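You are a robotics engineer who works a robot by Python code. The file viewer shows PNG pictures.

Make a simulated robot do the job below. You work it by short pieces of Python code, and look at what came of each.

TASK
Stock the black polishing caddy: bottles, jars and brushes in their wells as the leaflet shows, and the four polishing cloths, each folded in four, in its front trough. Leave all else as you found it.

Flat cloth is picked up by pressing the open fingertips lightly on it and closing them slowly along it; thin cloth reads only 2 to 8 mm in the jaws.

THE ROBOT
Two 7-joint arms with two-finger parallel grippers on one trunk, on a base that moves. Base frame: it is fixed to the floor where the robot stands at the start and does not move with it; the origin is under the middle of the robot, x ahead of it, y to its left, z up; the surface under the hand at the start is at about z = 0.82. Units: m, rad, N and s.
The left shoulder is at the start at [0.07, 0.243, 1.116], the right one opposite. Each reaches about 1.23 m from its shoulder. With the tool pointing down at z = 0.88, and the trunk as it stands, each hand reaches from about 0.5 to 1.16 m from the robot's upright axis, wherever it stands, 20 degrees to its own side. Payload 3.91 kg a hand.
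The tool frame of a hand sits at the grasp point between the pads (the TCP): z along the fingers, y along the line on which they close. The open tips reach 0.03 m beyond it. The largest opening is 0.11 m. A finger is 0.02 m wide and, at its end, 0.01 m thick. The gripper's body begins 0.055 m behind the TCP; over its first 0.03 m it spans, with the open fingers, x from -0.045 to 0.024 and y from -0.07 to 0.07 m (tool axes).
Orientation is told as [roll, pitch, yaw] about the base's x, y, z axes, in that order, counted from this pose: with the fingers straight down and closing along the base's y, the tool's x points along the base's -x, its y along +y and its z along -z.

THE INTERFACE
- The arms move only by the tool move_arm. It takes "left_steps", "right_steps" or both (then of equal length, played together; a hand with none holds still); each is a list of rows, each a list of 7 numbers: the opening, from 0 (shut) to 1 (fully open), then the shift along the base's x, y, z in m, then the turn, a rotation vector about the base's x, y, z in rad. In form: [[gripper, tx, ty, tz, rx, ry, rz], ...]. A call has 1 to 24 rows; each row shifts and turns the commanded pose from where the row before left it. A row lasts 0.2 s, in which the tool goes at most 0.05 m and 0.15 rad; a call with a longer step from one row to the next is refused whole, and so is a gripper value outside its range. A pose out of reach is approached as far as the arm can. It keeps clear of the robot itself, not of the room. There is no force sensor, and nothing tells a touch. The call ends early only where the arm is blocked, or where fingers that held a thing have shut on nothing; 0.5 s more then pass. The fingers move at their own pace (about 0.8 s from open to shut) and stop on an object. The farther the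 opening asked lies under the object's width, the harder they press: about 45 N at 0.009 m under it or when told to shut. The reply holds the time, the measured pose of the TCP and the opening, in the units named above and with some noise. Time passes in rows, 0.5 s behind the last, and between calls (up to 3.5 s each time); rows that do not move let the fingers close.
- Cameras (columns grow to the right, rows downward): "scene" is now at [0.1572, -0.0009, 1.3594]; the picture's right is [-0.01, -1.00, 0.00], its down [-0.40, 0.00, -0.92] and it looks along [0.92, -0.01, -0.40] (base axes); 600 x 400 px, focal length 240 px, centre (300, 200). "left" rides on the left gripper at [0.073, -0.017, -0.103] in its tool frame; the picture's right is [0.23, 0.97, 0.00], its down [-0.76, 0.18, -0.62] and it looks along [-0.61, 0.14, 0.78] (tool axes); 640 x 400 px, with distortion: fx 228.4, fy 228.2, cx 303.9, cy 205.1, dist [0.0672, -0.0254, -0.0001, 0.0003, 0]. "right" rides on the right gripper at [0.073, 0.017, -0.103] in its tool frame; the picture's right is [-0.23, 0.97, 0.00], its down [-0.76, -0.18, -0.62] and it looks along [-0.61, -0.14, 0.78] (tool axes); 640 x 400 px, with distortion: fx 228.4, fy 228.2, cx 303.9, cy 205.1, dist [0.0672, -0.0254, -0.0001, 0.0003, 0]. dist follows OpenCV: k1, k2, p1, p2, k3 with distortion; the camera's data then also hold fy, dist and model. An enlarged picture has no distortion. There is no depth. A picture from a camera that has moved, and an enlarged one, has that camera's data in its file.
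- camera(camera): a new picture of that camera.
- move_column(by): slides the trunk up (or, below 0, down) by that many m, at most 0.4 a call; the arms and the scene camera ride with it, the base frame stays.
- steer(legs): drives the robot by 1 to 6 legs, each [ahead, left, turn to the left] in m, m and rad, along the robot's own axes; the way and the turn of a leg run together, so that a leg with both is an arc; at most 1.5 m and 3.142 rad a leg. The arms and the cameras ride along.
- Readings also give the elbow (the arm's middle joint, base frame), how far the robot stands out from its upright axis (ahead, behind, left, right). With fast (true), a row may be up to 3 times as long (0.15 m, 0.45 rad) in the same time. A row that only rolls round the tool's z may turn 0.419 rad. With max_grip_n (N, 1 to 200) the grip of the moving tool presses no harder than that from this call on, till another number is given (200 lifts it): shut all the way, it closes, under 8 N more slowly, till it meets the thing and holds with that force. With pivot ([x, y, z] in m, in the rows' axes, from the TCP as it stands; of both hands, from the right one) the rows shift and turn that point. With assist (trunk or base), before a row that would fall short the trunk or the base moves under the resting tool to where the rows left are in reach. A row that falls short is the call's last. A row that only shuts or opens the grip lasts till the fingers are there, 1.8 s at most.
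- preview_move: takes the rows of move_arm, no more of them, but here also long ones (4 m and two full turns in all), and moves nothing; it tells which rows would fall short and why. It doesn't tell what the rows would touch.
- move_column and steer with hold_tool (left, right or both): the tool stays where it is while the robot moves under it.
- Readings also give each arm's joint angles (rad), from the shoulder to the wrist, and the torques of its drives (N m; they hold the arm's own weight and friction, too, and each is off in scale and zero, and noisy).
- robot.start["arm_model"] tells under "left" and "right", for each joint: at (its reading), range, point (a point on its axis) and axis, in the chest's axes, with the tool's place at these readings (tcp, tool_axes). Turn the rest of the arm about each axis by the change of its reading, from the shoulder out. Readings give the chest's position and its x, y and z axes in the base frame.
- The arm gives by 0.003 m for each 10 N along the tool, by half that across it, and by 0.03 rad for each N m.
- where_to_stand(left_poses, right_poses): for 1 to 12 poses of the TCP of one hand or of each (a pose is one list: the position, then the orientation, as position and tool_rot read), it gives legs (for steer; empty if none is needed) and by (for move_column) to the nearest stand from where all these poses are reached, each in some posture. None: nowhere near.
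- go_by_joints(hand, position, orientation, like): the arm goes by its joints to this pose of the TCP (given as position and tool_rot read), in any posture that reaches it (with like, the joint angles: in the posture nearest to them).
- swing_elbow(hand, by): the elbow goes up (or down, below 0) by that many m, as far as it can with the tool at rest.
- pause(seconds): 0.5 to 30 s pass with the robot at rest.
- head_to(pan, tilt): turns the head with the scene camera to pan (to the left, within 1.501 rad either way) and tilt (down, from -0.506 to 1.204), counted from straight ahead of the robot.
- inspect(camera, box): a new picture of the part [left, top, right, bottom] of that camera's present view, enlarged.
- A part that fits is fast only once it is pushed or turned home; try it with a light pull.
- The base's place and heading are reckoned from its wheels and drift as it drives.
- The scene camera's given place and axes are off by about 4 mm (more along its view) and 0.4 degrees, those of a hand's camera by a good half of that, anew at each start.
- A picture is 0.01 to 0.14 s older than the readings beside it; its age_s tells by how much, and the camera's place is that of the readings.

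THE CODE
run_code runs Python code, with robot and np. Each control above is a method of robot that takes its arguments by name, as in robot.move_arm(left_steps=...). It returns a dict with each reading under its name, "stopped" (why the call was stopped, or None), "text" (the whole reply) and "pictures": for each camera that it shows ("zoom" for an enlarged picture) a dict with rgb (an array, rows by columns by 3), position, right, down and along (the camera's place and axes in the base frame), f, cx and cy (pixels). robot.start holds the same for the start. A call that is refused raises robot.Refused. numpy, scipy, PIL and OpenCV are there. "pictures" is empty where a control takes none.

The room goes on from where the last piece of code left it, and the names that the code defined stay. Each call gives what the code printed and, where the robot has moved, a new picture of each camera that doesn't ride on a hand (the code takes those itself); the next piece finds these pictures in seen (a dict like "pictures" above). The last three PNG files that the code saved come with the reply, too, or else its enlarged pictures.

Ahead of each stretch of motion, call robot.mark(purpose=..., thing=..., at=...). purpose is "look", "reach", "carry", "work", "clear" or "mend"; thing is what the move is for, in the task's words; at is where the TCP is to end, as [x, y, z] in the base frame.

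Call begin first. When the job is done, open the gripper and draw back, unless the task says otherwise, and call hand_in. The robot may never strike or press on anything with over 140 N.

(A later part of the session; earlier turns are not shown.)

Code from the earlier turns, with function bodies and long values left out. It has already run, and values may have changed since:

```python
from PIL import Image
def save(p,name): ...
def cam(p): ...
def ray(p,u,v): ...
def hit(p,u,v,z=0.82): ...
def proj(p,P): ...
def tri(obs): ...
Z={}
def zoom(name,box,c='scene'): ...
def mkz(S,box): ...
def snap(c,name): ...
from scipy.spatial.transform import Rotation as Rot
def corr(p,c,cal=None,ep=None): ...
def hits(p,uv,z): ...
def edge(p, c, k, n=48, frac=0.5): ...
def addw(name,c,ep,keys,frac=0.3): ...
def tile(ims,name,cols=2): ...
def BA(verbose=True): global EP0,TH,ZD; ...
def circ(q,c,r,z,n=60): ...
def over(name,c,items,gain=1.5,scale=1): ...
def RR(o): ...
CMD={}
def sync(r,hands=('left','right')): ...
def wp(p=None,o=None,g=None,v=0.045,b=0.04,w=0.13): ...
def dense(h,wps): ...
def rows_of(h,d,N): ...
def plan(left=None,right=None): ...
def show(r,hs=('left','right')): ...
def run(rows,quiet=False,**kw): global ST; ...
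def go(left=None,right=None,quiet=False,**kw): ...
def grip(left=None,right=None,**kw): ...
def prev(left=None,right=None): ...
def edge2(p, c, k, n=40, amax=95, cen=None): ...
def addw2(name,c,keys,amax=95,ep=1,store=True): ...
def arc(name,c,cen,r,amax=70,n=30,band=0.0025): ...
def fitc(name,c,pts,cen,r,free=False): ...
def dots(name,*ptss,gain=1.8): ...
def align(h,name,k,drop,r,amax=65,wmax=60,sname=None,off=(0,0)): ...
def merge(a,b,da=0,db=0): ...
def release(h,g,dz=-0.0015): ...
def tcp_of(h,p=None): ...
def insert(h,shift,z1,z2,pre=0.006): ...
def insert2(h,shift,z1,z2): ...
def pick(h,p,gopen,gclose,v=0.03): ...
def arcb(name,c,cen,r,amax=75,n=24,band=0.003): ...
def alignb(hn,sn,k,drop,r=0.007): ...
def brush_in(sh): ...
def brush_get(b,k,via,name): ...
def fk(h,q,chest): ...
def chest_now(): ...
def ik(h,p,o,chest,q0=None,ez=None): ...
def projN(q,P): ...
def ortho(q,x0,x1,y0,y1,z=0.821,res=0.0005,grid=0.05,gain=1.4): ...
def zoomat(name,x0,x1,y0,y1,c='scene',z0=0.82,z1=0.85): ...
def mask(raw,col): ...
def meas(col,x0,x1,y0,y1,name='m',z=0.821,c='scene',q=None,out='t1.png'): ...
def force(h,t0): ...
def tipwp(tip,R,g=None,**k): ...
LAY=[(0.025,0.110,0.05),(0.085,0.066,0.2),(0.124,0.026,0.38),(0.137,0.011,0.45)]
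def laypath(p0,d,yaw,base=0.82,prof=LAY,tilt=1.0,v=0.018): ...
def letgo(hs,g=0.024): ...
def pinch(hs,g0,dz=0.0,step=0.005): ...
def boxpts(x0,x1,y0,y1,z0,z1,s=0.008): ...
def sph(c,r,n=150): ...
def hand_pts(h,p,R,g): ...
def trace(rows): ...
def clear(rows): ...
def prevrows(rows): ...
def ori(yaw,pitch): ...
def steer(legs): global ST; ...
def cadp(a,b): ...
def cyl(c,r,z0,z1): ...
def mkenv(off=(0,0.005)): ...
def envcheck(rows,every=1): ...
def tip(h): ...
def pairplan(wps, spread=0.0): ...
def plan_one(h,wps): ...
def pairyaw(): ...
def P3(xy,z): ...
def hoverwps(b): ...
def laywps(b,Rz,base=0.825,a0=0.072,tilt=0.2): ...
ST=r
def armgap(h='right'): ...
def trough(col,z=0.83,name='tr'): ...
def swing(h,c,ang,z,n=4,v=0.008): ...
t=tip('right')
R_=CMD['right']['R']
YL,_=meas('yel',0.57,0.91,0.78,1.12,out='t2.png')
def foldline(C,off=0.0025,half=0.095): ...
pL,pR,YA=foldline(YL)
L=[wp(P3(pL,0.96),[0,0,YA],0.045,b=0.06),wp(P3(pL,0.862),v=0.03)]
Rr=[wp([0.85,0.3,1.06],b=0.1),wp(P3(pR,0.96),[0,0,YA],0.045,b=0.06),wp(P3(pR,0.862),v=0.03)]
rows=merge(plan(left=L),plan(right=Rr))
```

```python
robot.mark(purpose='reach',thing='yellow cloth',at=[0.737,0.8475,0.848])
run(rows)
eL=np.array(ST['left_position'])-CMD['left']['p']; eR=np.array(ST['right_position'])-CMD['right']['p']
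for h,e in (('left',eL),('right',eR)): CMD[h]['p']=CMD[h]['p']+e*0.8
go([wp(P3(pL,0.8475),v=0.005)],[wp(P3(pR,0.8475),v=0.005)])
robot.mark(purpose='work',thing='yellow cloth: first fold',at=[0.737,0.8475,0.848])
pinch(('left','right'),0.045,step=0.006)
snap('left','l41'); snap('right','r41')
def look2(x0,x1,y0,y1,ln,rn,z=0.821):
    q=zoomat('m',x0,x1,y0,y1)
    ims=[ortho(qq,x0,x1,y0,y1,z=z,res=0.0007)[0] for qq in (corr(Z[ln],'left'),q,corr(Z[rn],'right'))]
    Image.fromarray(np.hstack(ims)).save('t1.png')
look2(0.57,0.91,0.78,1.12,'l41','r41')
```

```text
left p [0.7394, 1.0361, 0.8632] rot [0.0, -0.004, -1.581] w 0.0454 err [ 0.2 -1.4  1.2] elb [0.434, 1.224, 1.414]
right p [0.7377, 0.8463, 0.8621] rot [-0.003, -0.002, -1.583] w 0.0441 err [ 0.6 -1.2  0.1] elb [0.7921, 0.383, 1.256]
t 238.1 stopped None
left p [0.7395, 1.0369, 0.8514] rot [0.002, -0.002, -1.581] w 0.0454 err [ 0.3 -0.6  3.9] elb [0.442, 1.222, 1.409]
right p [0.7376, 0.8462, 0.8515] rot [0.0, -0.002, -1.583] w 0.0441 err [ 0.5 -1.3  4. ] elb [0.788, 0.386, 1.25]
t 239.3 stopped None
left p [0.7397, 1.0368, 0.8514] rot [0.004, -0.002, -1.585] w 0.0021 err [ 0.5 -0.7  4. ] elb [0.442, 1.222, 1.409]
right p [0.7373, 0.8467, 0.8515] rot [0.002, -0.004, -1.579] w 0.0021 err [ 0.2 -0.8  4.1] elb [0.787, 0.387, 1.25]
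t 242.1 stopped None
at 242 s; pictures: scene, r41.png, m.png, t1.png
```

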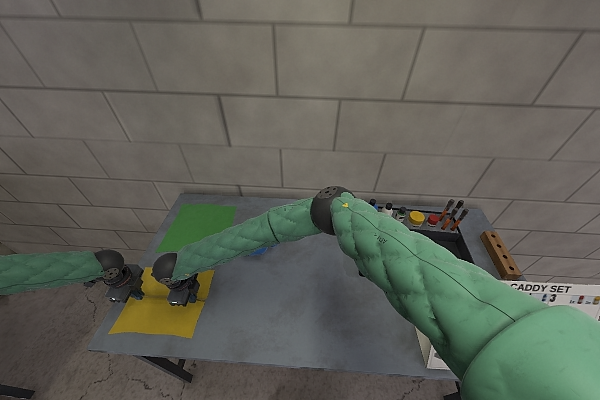

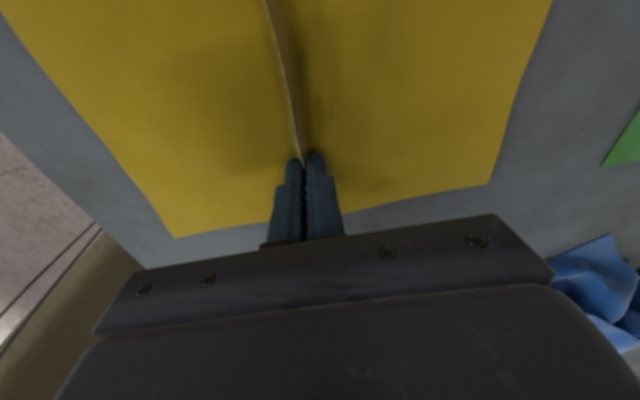

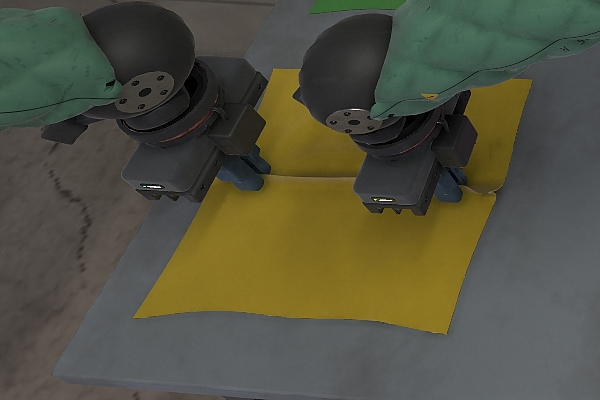

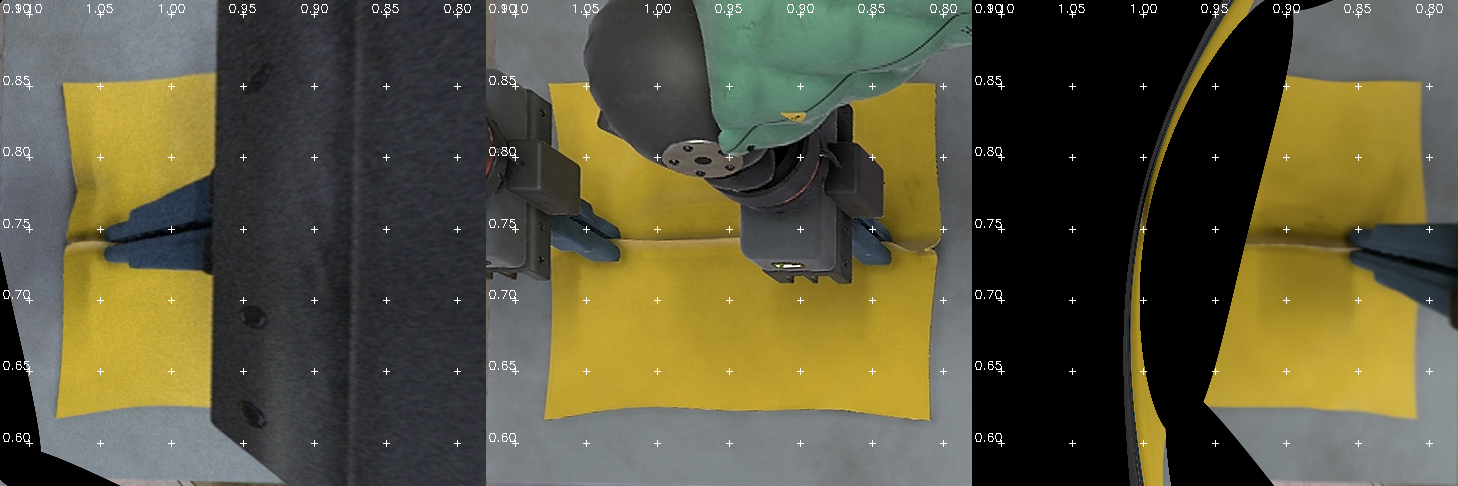

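```python
def shiftboth(seq):
    # seq: list of (offset from present, v, b)
    return {h:[wp(CMD[h]['p']+o,v=v,b=b) for o,v,b in seq] for h in ('left','right')}
robot.mark(purpose='work',thing='yellow cloth: first fold',at=[0.81,0.425,0.858])
m=(tip('left')+tip('right'))/2
S=np.array([0.665,0.52]); dpsi=np.pi/2-pairyaw(); Rz=RR([0,0,dpsi])
def fold1wps(m,S,Rz):
    w=[(m+[0,0,0.075],Rot.identity(),0.02,0.03),(m+[0,0,0.15],Rot.identity(),0.025,0.04),(P3(S+[-0.005,0],0.968),Rz,0.03,0.02)]
    return w
rows=pairplan(fold1wps(m,S,Rz)); clear(rows); prevrows(rows); run(rows)
def fold1lay(S):
    return [(P3(S+[s,0],0.82+H),Rot.from_rotvec([0,th,0]),0.018,0.02) for s,H,th in LAY]
rows=pairplan(fold1lay(S)); prevrows(rows); run(rows)
snap('left','l42'); snap('right','r42'); look2(0.62,0.90,0.35,0.69,'l42','r42')
```

```text
n 22 hand gap [0.03 0.03 0.03 0.03 0.03 0.03 0.03 0.03 0.03 0.03 0.03 0.03 0.03 0.03 0.03 0.03 0.03 0.03 0.03 0.03 0.03 0.03] lowest 0.8272
every row is in reach
left p [0.6601, 0.614, 0.9984] rot [0.0, -0.003, -1.574] w 0.0021 err [ 0.1 -1.   0.4] elb [0.674, 1.092, 1.338]
right p [0.6593, 0.423, 0.9984] rot [0.002, -0.002, -1.571] w 0.0021 err [-0.7 -2.   0.4] elb [0.808, -0.014, 1.379]
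t 247.7 stopped None
every row is in reach
left p [0.8151, 0.614, 0.8575] rot [-0.447, -0.005, -1.574] w 0.0021 err [ 0.1 -1.  -0.5] elb [0.729, 1.015, 1.291]
right p [0.8145, 0.4236, 0.8577] rot [-0.449, 0.0, -1.573] w 0.0021 err [-0.5 -1.4 -0.3] elb [0.803, 0.013, 1.311]
t 251.0 stopped None
at 251 s; pictures: scene, r42.png, m.png, t1.png
```

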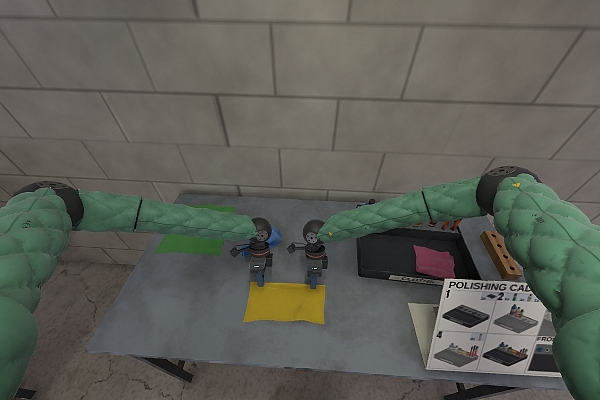

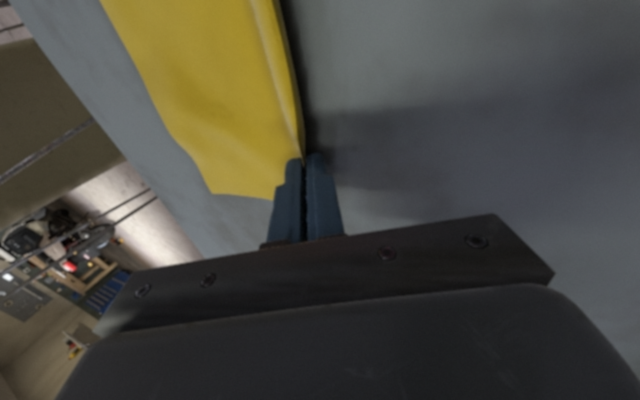

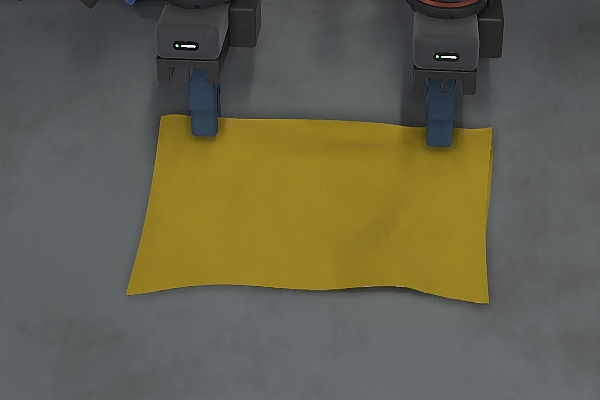

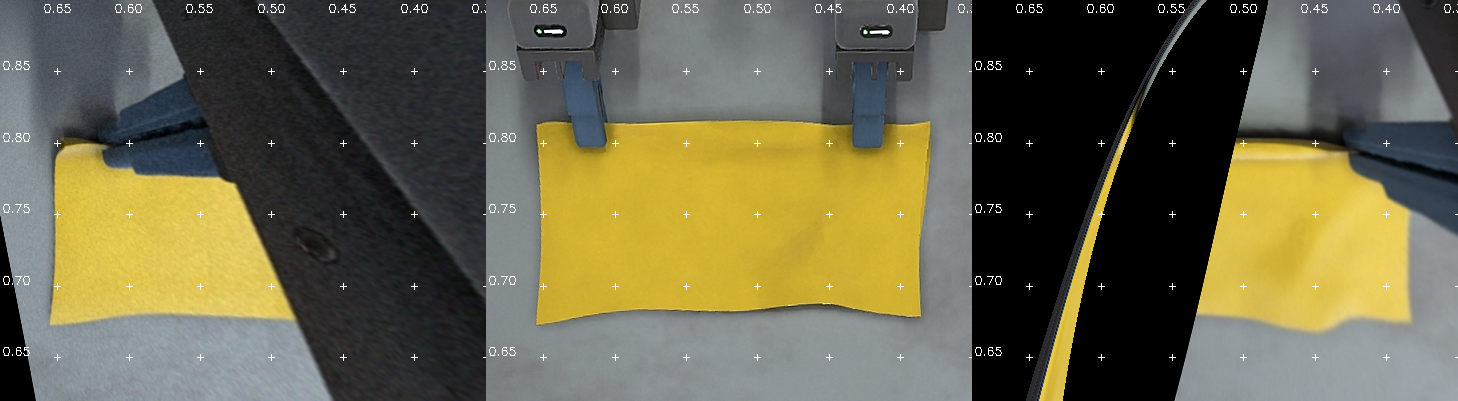

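```python
zoom('r42a',[90,0,330,210],'right'); zoom('s42',[262,295,332,342]); save(Z['l42'],'l42b.png')
```

```text
at 251 s; pictures: r42a.png, s42.png, l42b.png
```

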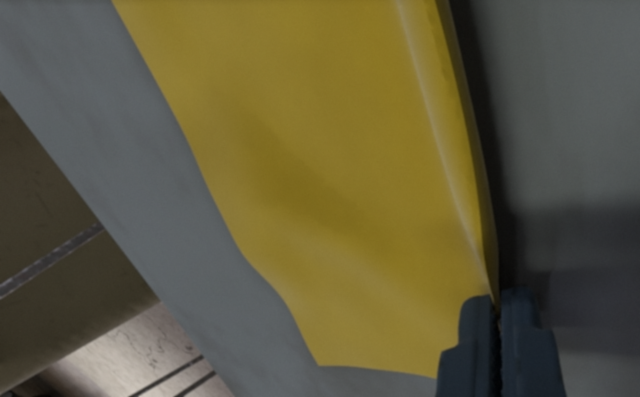

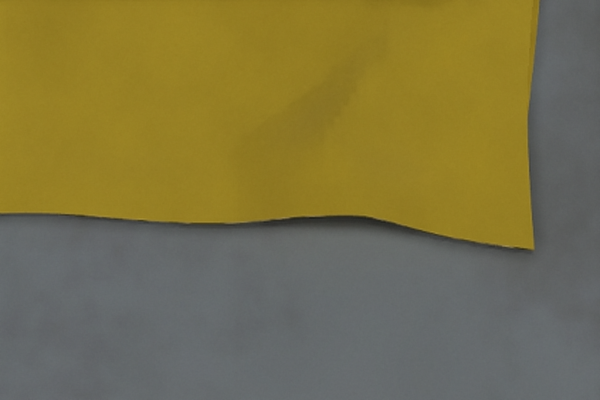

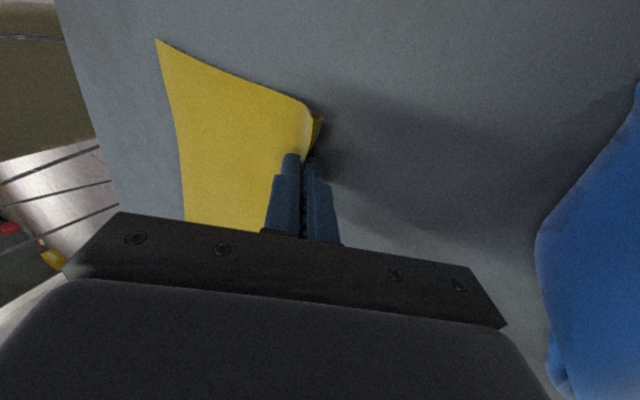

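```python
robot.mark(purpose='clear',thing='yellow cloth',at=[0.79,0.43,0.91])
letgo(('left','right'))
pl,pr=CMD['left']['p'],CMD['right']['p']
go([wp(pl+[0.018,0,0.04],v=0.02,b=0.02),wp([0.80,0.615,0.91],[0,0,-np.pi/2],v=0.02)],[wp(pr+[0.018,0,0.04],v=0.02,b=0.02),wp([0.80,0.425,0.91],[0,0,-np.pi/2],v=0.02)])
snap('left','l43'); snap('right','r43'); look2(0.62,0.90,0.35,0.69,'l43','r43')
```

```text
left p [0.8001, 0.614, 0.9098] rot [-0.002, 0.002, -1.572] w 0.0239 err [ 0.1 -1.  -0.2] elb [0.706, 1.056, 1.322]
right p [0.7992, 0.4244, 0.9105] rot [0.0, -0.003, -1.574] w 0.0239 err [-0.8 -0.6  0.5] elb [0.811, -0.003, 1.366]
t 254.6 stopped None
at 255 s; pictures: scene, r43.png, m.png, t1.png
```

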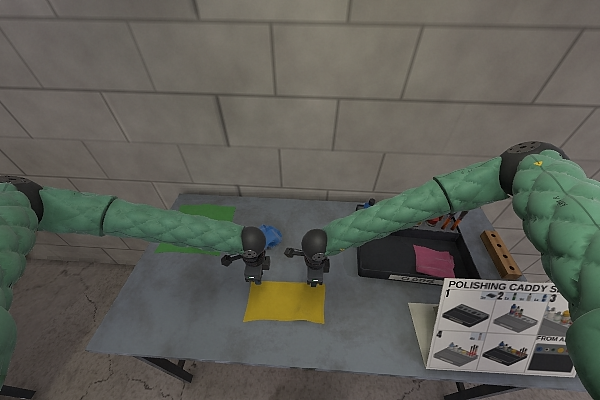

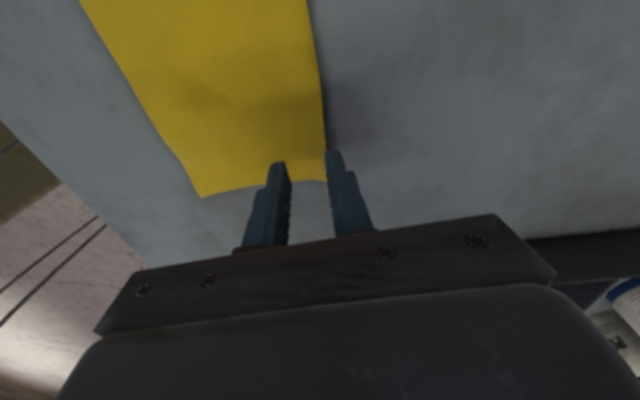

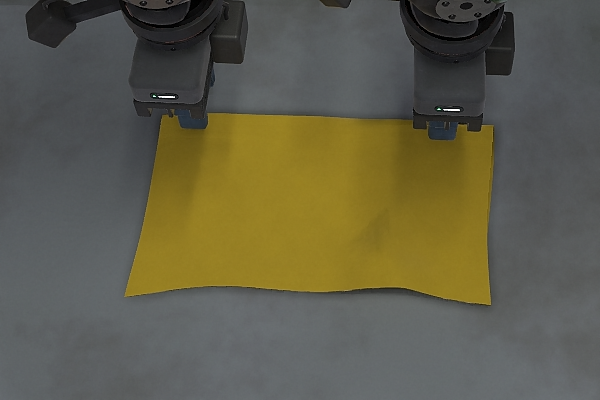

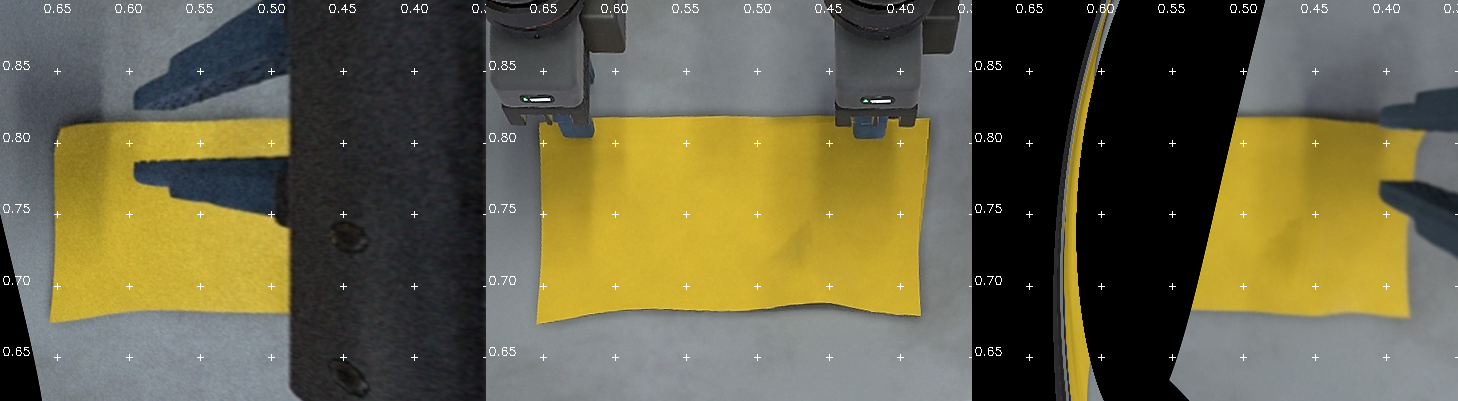

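```python
robot.mark(purpose='work',thing='yellow cloth: even up the layers',at=[0.788,0.425,0.851])
go([wp([0.768,0.615,0.865],v=0.02,b=0.004),wp([0.768,0.615,0.8512],v=0.006,b=0),wp([0.788,0.615,0.8512],v=0.006)],[wp([0.768,0.425,0.865],v=0.02,b=0.004),wp([0.768,0.425,0.8512],v=0.006,b=0),wp([0.788,0.425,0.8512],v=0.006)])
snap('left','l44'); snap('right','r44'); look2(0.62,0.90,0.35,0.69,'l44','r44')
```

```text
left p [0.7876, 0.6139, 0.8522] rot [-0.005, 0.002, -1.574] w 0.0239 err [-0.4 -1.1  1. ] elb [0.706, 1.043, 1.292]
right p [0.7867, 0.4239, 0.8522] rot [-0.003, -0.005, -1.572] w 0.0239 err [-1.3 -1.1  1. ] elb [0.807, 0.01, 1.328]
t 256.8 stopped None
at 257 s; pictures: scene, r44.png, m.png, t1.png
```

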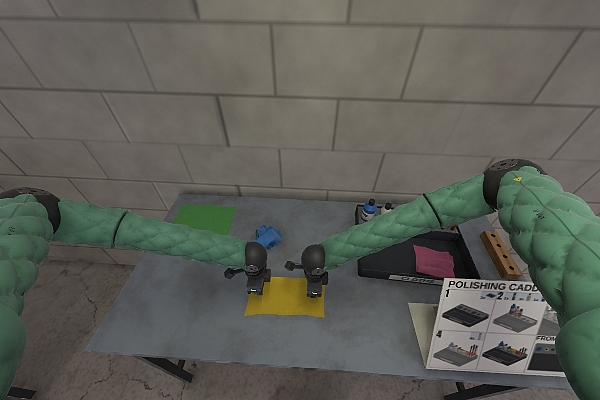

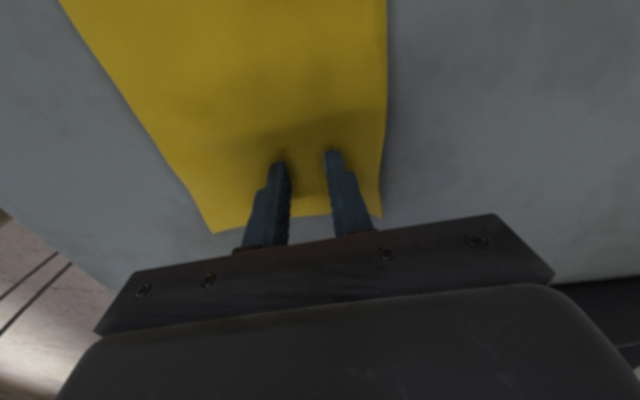

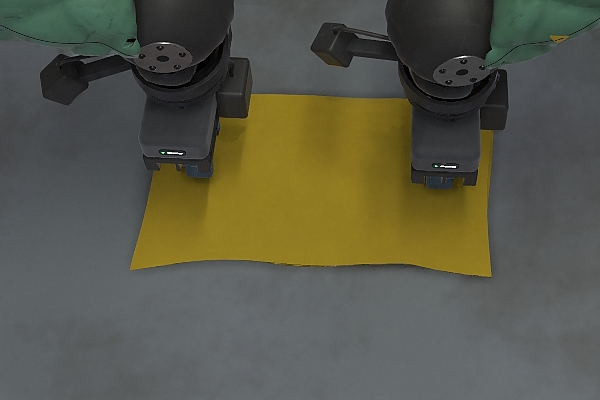

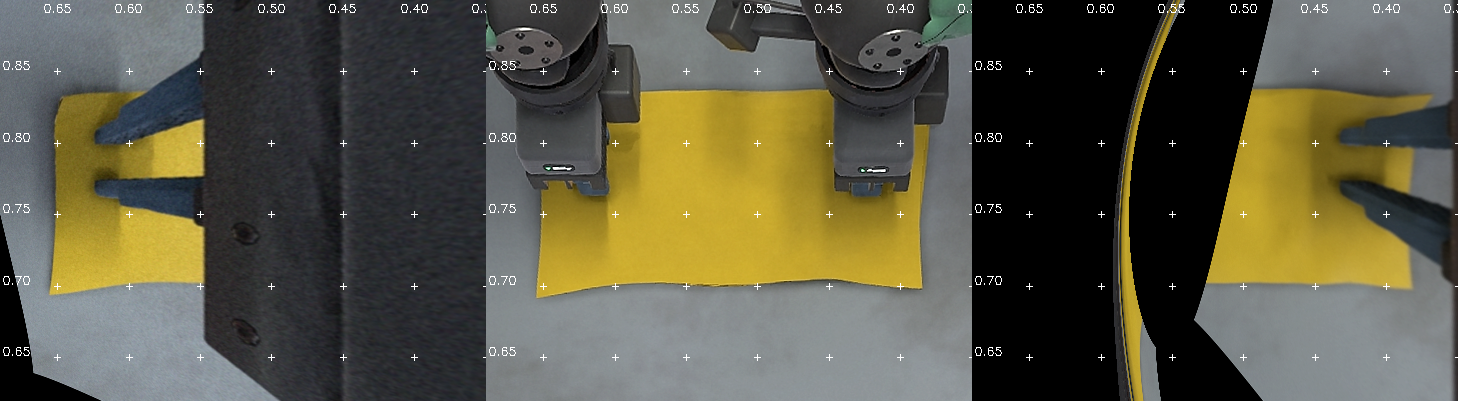

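```python
robot.mark(purpose='mend',thing='yellow cloth: even up the layers',at=[0.80,0.425,0.865])
rows={h:[[0.024/0.11,0,0,-0.0017,0,0,0],[0.018/0.11,0.003,0,0,0,0,0],[0.0125/0.11,0.003,0,0,0,0,0],[0,0.003,0,0,0,0,0],[0,0,0,0,0,0,0]] for h in ('left','right')}
run(rows)
snap('left','l45'); snap('right','r45'); look2(0.62,0.90,0.35,0.69,'l45','r45')
```

```text
left p [0.7961, 0.614, 0.852] rot [-0.003, -0.004, -1.574] w 0.0 err [-0.9 -1.   2.5] elb [0.707, 1.042, 1.293]
right p [0.7951, 0.4245, 0.8521] rot [0.0, -0.005, -1.571] w 0.0061 err [-1.9 -0.5  2.6] elb [0.807, 0.011, 1.329]
t 257.9 stopped None
at 258 s; pictures: scene, r45.png, m.png, t1.png
```

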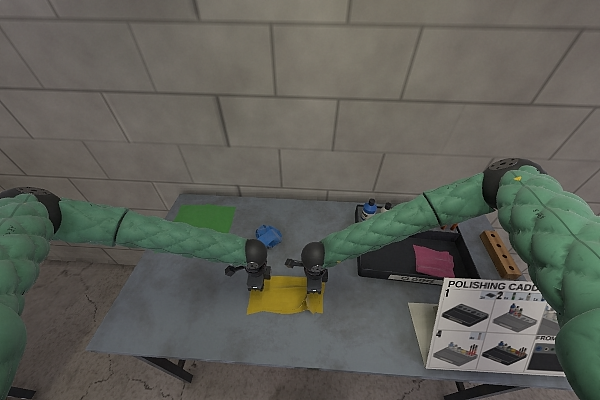

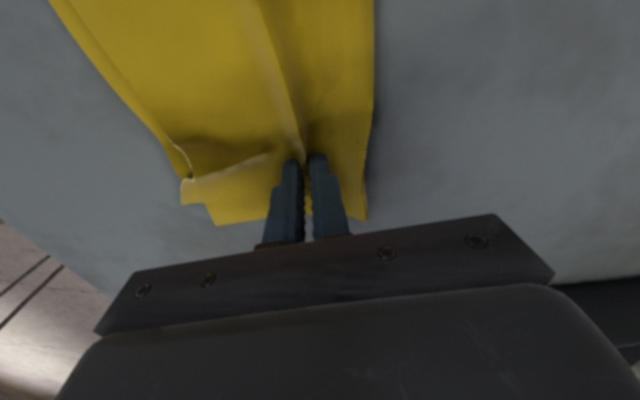

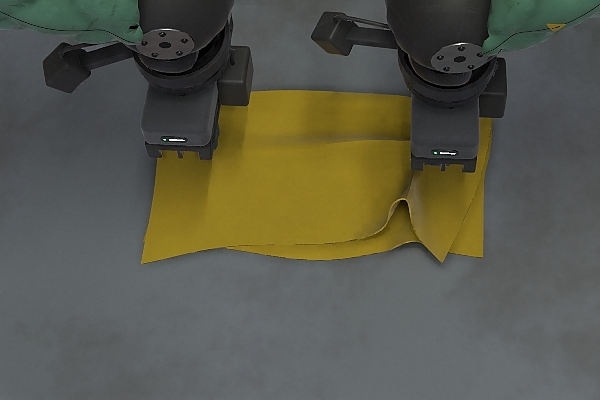

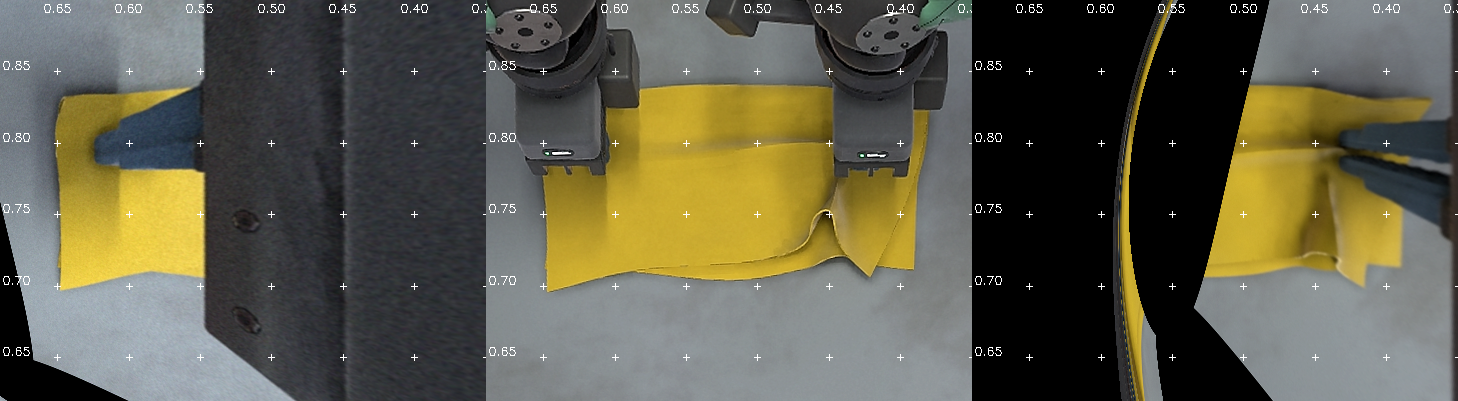

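```python
robot.mark(purpose='mend',thing='yellow cloth: smooth the pleat',at=[0.739,0.394,0.851])
run({'right':[[0,0,0,0.006,0,0,0],[0.022/0.11,0,0,0.002,0,0,0],[0.022/0.11,0,0,0.002,0,0,0]]},quiet=True)
p=CMD['right']['p']
go(right=[wp([p[0],p[1],0.89],v=0.02,b=0.015),wp([0.734,0.423,0.89],g=0.0,v=0.02,b=0.015),wp([0.734,0.423,0.862],v=0.015,b=0),wp([0.734,0.423,0.851],v=0.006)])
zoom('s46a',[262,272,342,325])
go(right=[wp([0.739,0.394,0.851],[0,0,-np.pi/2+0.27],v=0.006)])
snap('left','l46'); snap('right','r46'); look2(0.62,0.90,0.35,0.69,'l46','r46')
```

```text
right p [0.7331, 0.422, 0.8527] rot [-0.002, -0.005, -1.569] w 0.0 err [-0.9 -1.   1.7] elb [0.801, 0.006, 1.315]
t 261.1 stopped None
right p [0.7382, 0.3936, 0.8527] rot [0.002, 0.005, -1.304] w 0.0 err [-0.8 -0.4  1.7] elb [0.787, -0.026, 1.316]
t 262.7 stopped None
at 263 s; pictures: scene, r46.png, m.png, t1.png
```

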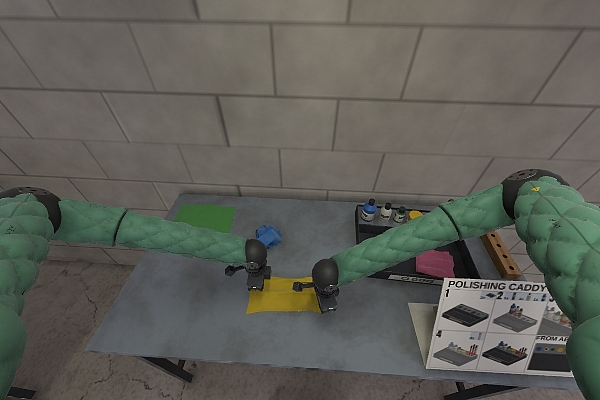

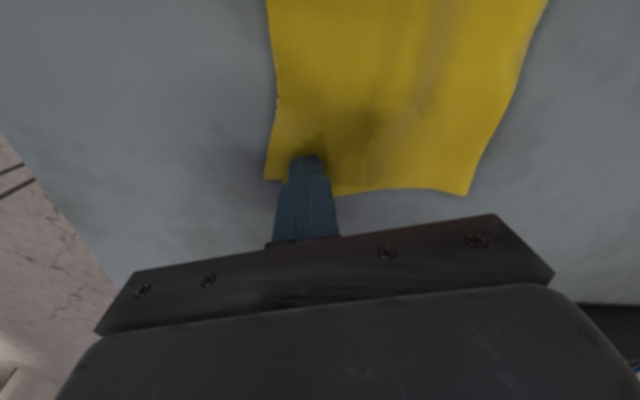

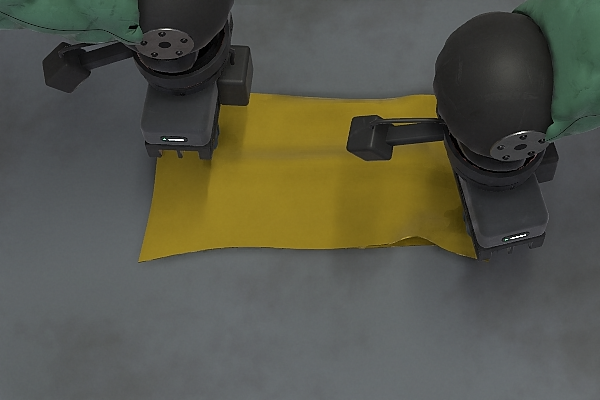

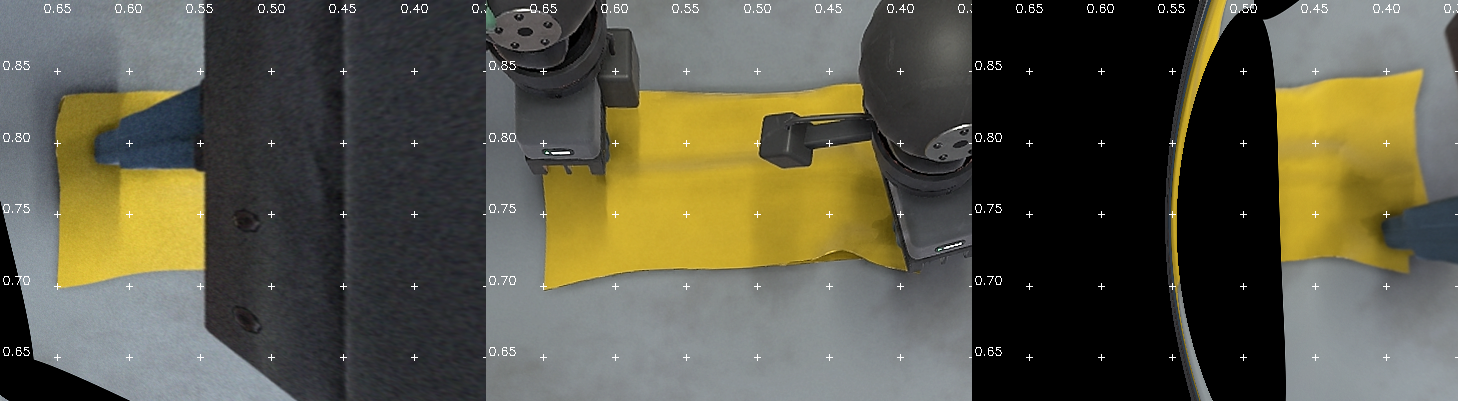

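```python
robot.mark(purpose='reach',thing='yellow cloth: both ends of the second fold line',at=[0.825,0.515,0.88])
Y2=0.04; RN,RF=ori(Y2,-0.24),ori(Y2,0.28)
pl,pr=CMD['left']['p'],CMD['right']['p']
a=plan(left=[wp(pl+[0,0,0.05],v=0.025,b=0.02),tipwp([0.71,0.60,0.88],ori(-0.5,-0.2),0.05,b=0.04),tipwp([0.708,0.513,0.855],RN,0.05,v=0.03)])
b=plan(right=[wp(pr+[0,0,0.05],v=0.025,b=0.02),tipwp([0.82,0.42,0.875],ori(-0.2,0.22),0.05,b=0.04),tipwp([0.815,0.517,0.85],RF,0.05,v=0.03)])
rows=merge(a,b); g=clear(rows); envcheck(rows); prevrows(rows)
if g>0.018:
    run(rows); snap('left','l47'); snap('right','r47'); look2(0.66,0.90,0.35,0.69,'l47','r47',z=0.822)
```

```text
n 16 hand gap [0.062 0.062 0.057 0.056 0.055 0.056 0.06  0.065 0.07  0.074 0.077 0.061 0.035 0.023 0.023 0.026] lowest 0.8315
walls min 0.119 at row 10 last 0.2
items min 0.277 at row 10 last 0.322
leaf min 0.233 at row 1 last 0.336
every row is in reach
left p [0.7007, 0.5116, 0.884] rot [0.0, -0.239, 0.037] w 0.0486 err [-0.2 -1.1 -0.1] elb [0.64, 1.003, 1.147]
right p [0.8226, 0.5168, 0.8787] rot [-0.004, 0.283, 0.037] w 0.049 err [-0.7 -0.5 -0.1] elb [0.843, 0.109, 1.355]
t 266.6 stopped None
at 267 s; pictures: scene, r47.png, m.png, t1.png
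```

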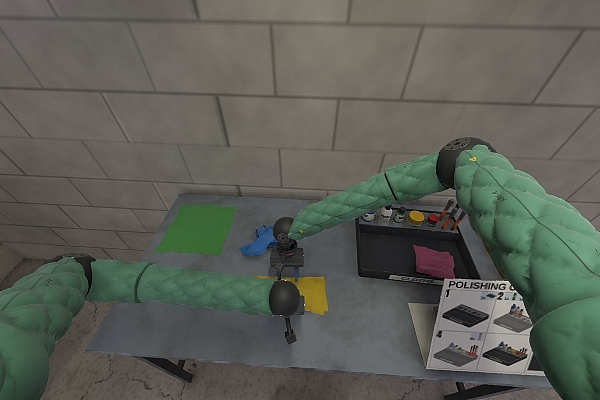

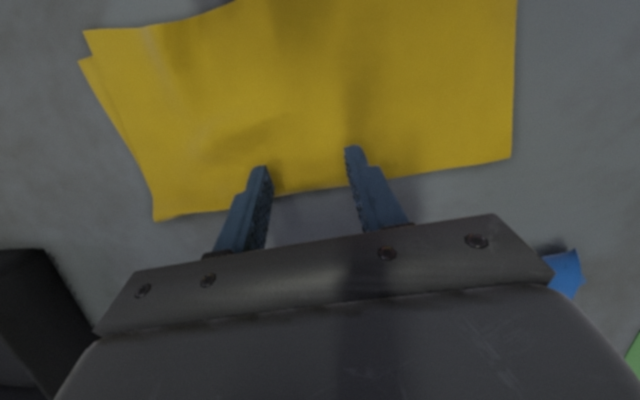

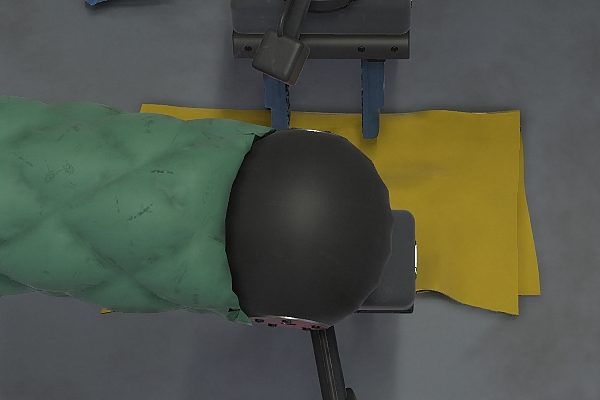

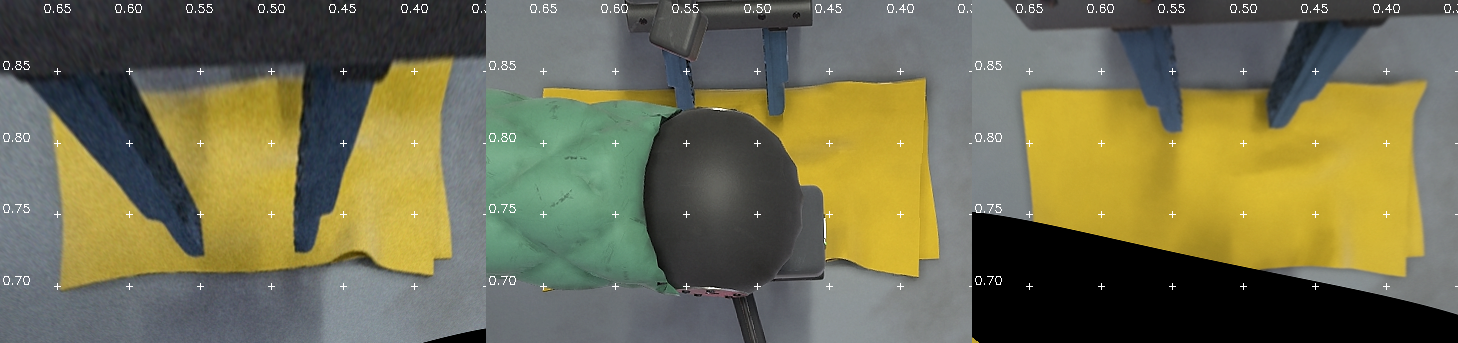

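```python
robot.mark(purpose='work',thing='yellow cloth: second fold',at=[0.823,0.516,0.85])
tf=np.array([0.815,0.516,0.8214])
go(right=[tipwp(tf+[0,0,0.014],RF,v=0.01,b=0),tipwp(tf,RF,v=0.005)])
pinch(('right',),0.05,step=0.006)
snap('left','l48'); snap('right','r48'); look2(0.66,0.90,0.35,0.69,'l48','r48',z=0.822)
```

```text
right p [0.8226, 0.5155, 0.8535] rot [-0.002, 0.283, 0.037] w 0.049 err [-0.7 -0.8  3.3] elb [0.84, 0.113, 1.337]
t 268.0 stopped None
right p [0.823, 0.5162, 0.8537] rot [-0.004, 0.279, 0.035] w 0.0055 err [-0.3 -0.1  3.5] elb [0.84, 0.114, 1.337]
t 275.6 stopped None
at 276 s; pictures: scene, r48.png, m.png, t1.png
```

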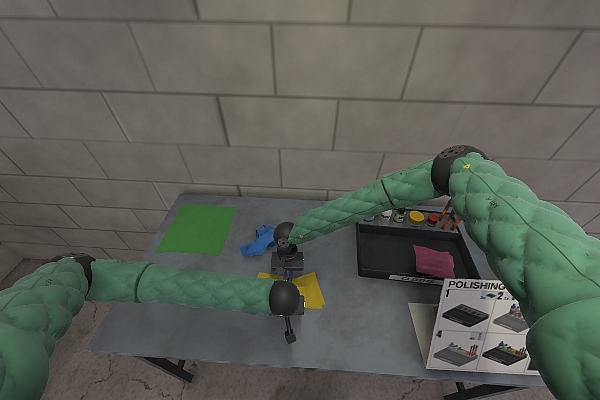

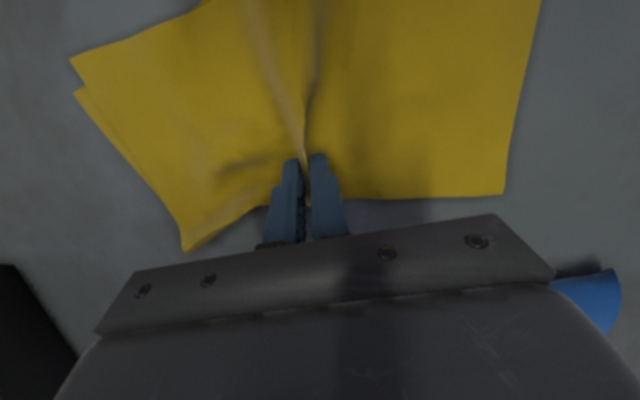

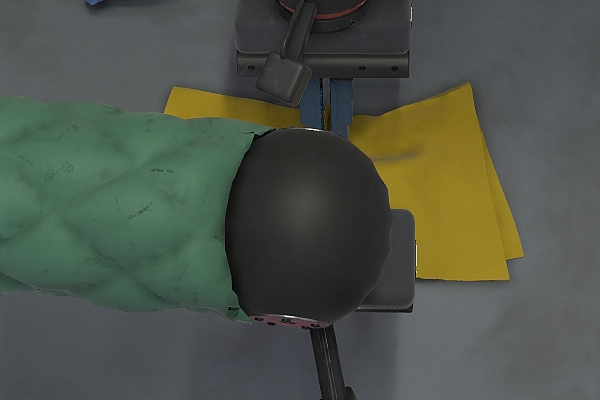

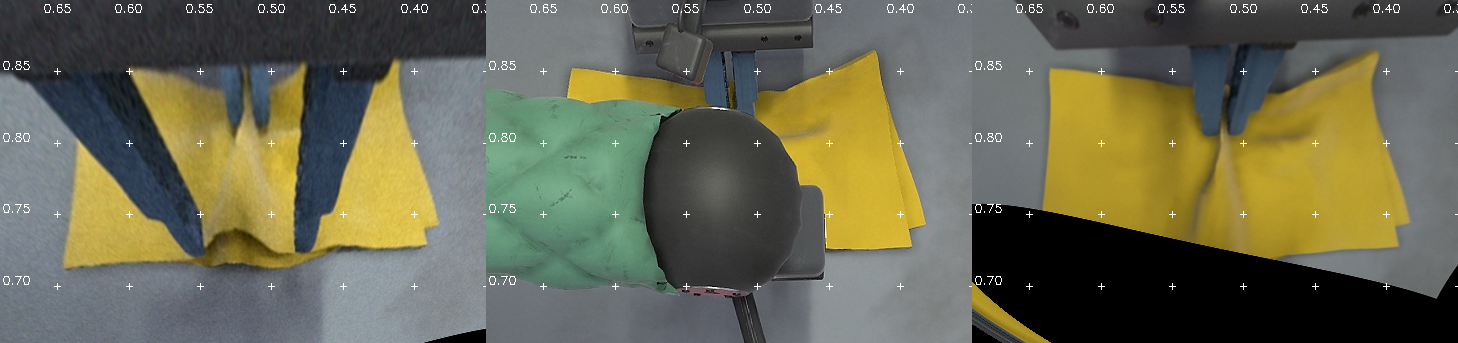

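```python
tf2=tf+[0.012,0,0.022]
go(right=[tipwp(tf+[0.002,0,0.014],RF,v=0.006,b=0.005),tipwp(tf2,RF,v=0.006)])
snap('left','l49'); snap('right','r49'); zoom('l49a',[204,90,404,215],'left'); look2(0.66,0.90,0.35,0.69,'l49','r49',z=0.822); save(Z['l49a'],'l49b.png')
```

```text
right p [0.8342, 0.5155, 0.8717] rot [-0.005, 0.283, 0.033] w 0.003 err [-1.1 -0.8 -0.5] elb [0.843, 0.111, 1.352]
t 277.3 stopped None
at 277 s; pictures: scene, m.png, t1.png, l49b.png
```

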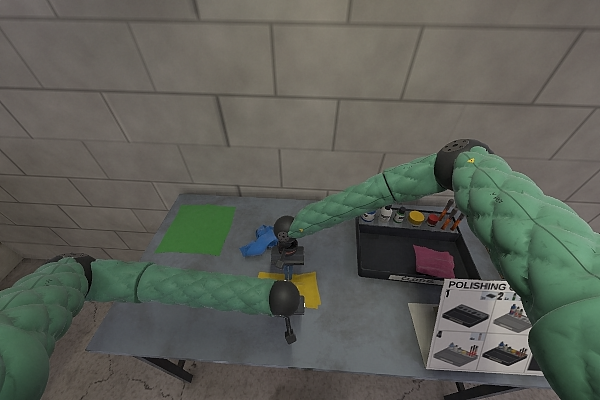

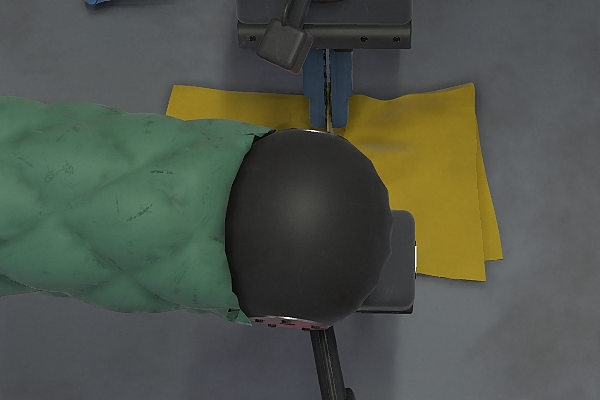

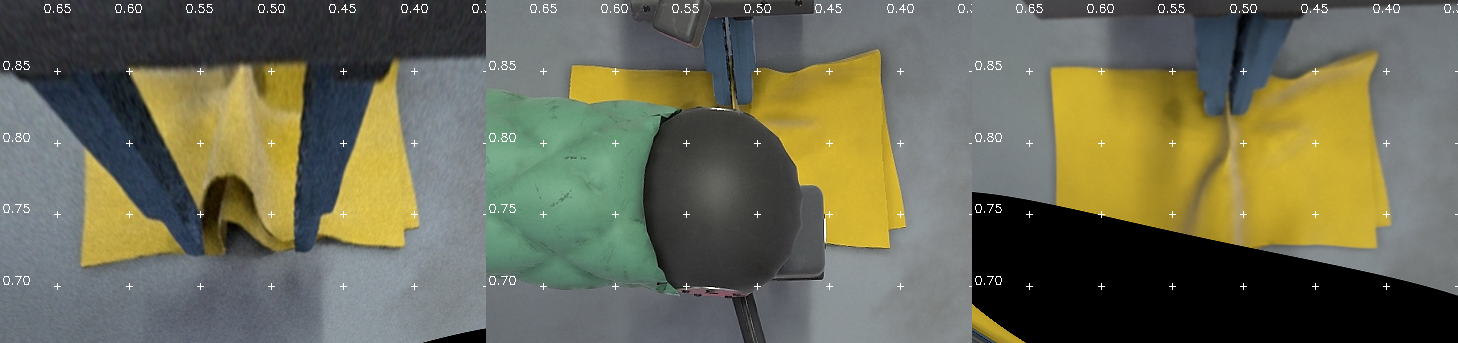

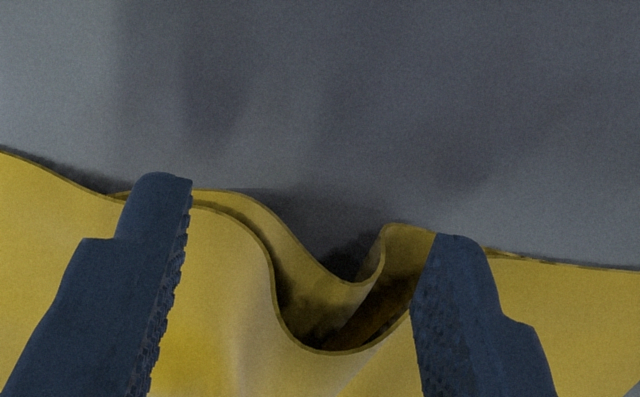

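```python
RN,RF2=ori(Y2,-0.33),ori(Y2,0.39)
tn=np.array([0.743,0.521,0.8272])
rows=plan([tipwp([0.735,0.521,0.862],RN,0.058,v=0.012,b=0.008),tipwp(tn+[0,0,0.018],RN,v=0.01,b=0.004),tipwp(tn,RN,v=0.006)],[tipwp(tf2+[0.003,0,0],RF2,w=0.03,v=0.002)])
rows=merge(plan(left=[tipwp([0.735,0.521,0.862],RN,0.058,v=0.012,b=0.008),tipwp(tn+[0,0,0.018],RN,v=0.01,b=0.004),tipwp(tn,RN,v=0.006)]),plan(right=[tipwp(tf2+[0.003,0,0],RF2,w=0.04,v=0.002)]))
g=clear(rows); prevrows(rows)
if g>0.015:
    run(rows); zoom('l50a',[204,90,404,215],'left'); snap('right','r50')
```

```text
n 8 hand gap [0.035 0.033 0.032 0.036 0.039 0.041 0.043 0.044] lowest 0.824
every row is in reach
left p [0.7331, 0.5197, 0.856] rot [-0.005, -0.335, 0.038] w 0.0557 err [-0.2 -0.9  0.4] elb [0.636, 1.005, 1.145]
right p [0.8408, 0.5154, 0.871] rot [-0.002, 0.389, 0.037] w 0.003 err [-0.6 -1.1 -0.1] elb [0.839, 0.109, 1.337]
t 279.5 stopped None
at 280 s; pictures: scene, l50a.png, r50.png
```

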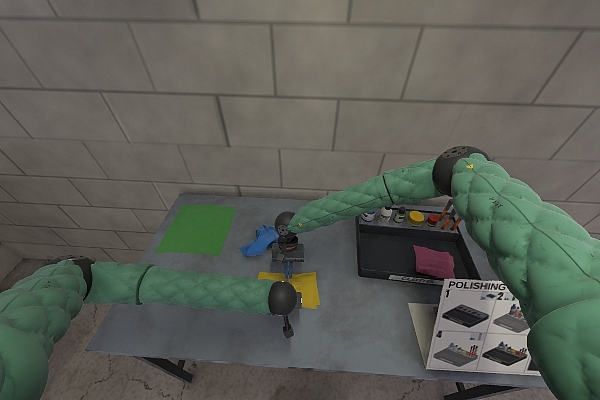

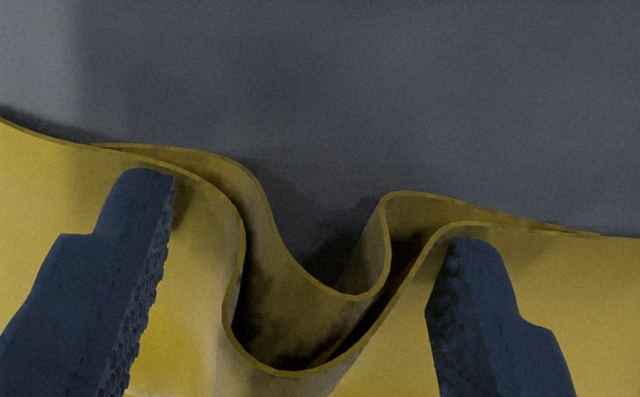

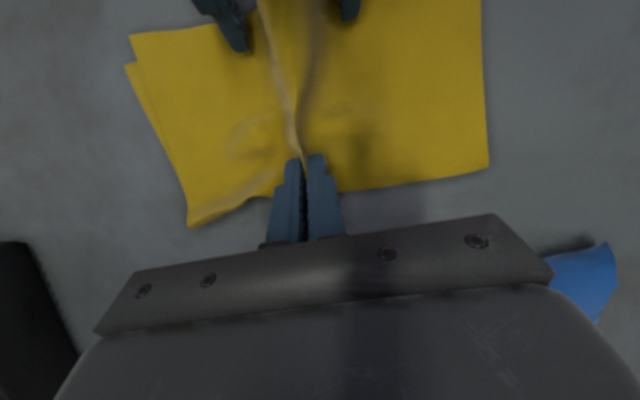

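```python
pinch(('left',),0.056,dz=-0.0005,step=0.009)
zoom('l51a',[184,70,424,220],'left'); snap('left','l51'); snap('right','r51'); look2(0.66,0.90,0.35,0.69,'l51','r51',z=0.822); save(Z['l51a'],'l51b.png')
```

```text
left p [0.7329, 0.52, 0.855] rot [0.002, -0.33, 0.035] w 0.0042 err [-0.4 -0.6 -0.1] elb [0.636, 1.005, 1.145]
t 283.2 stopped None
at 283 s; pictures: scene, m.png, t1.png, l51b.png
```

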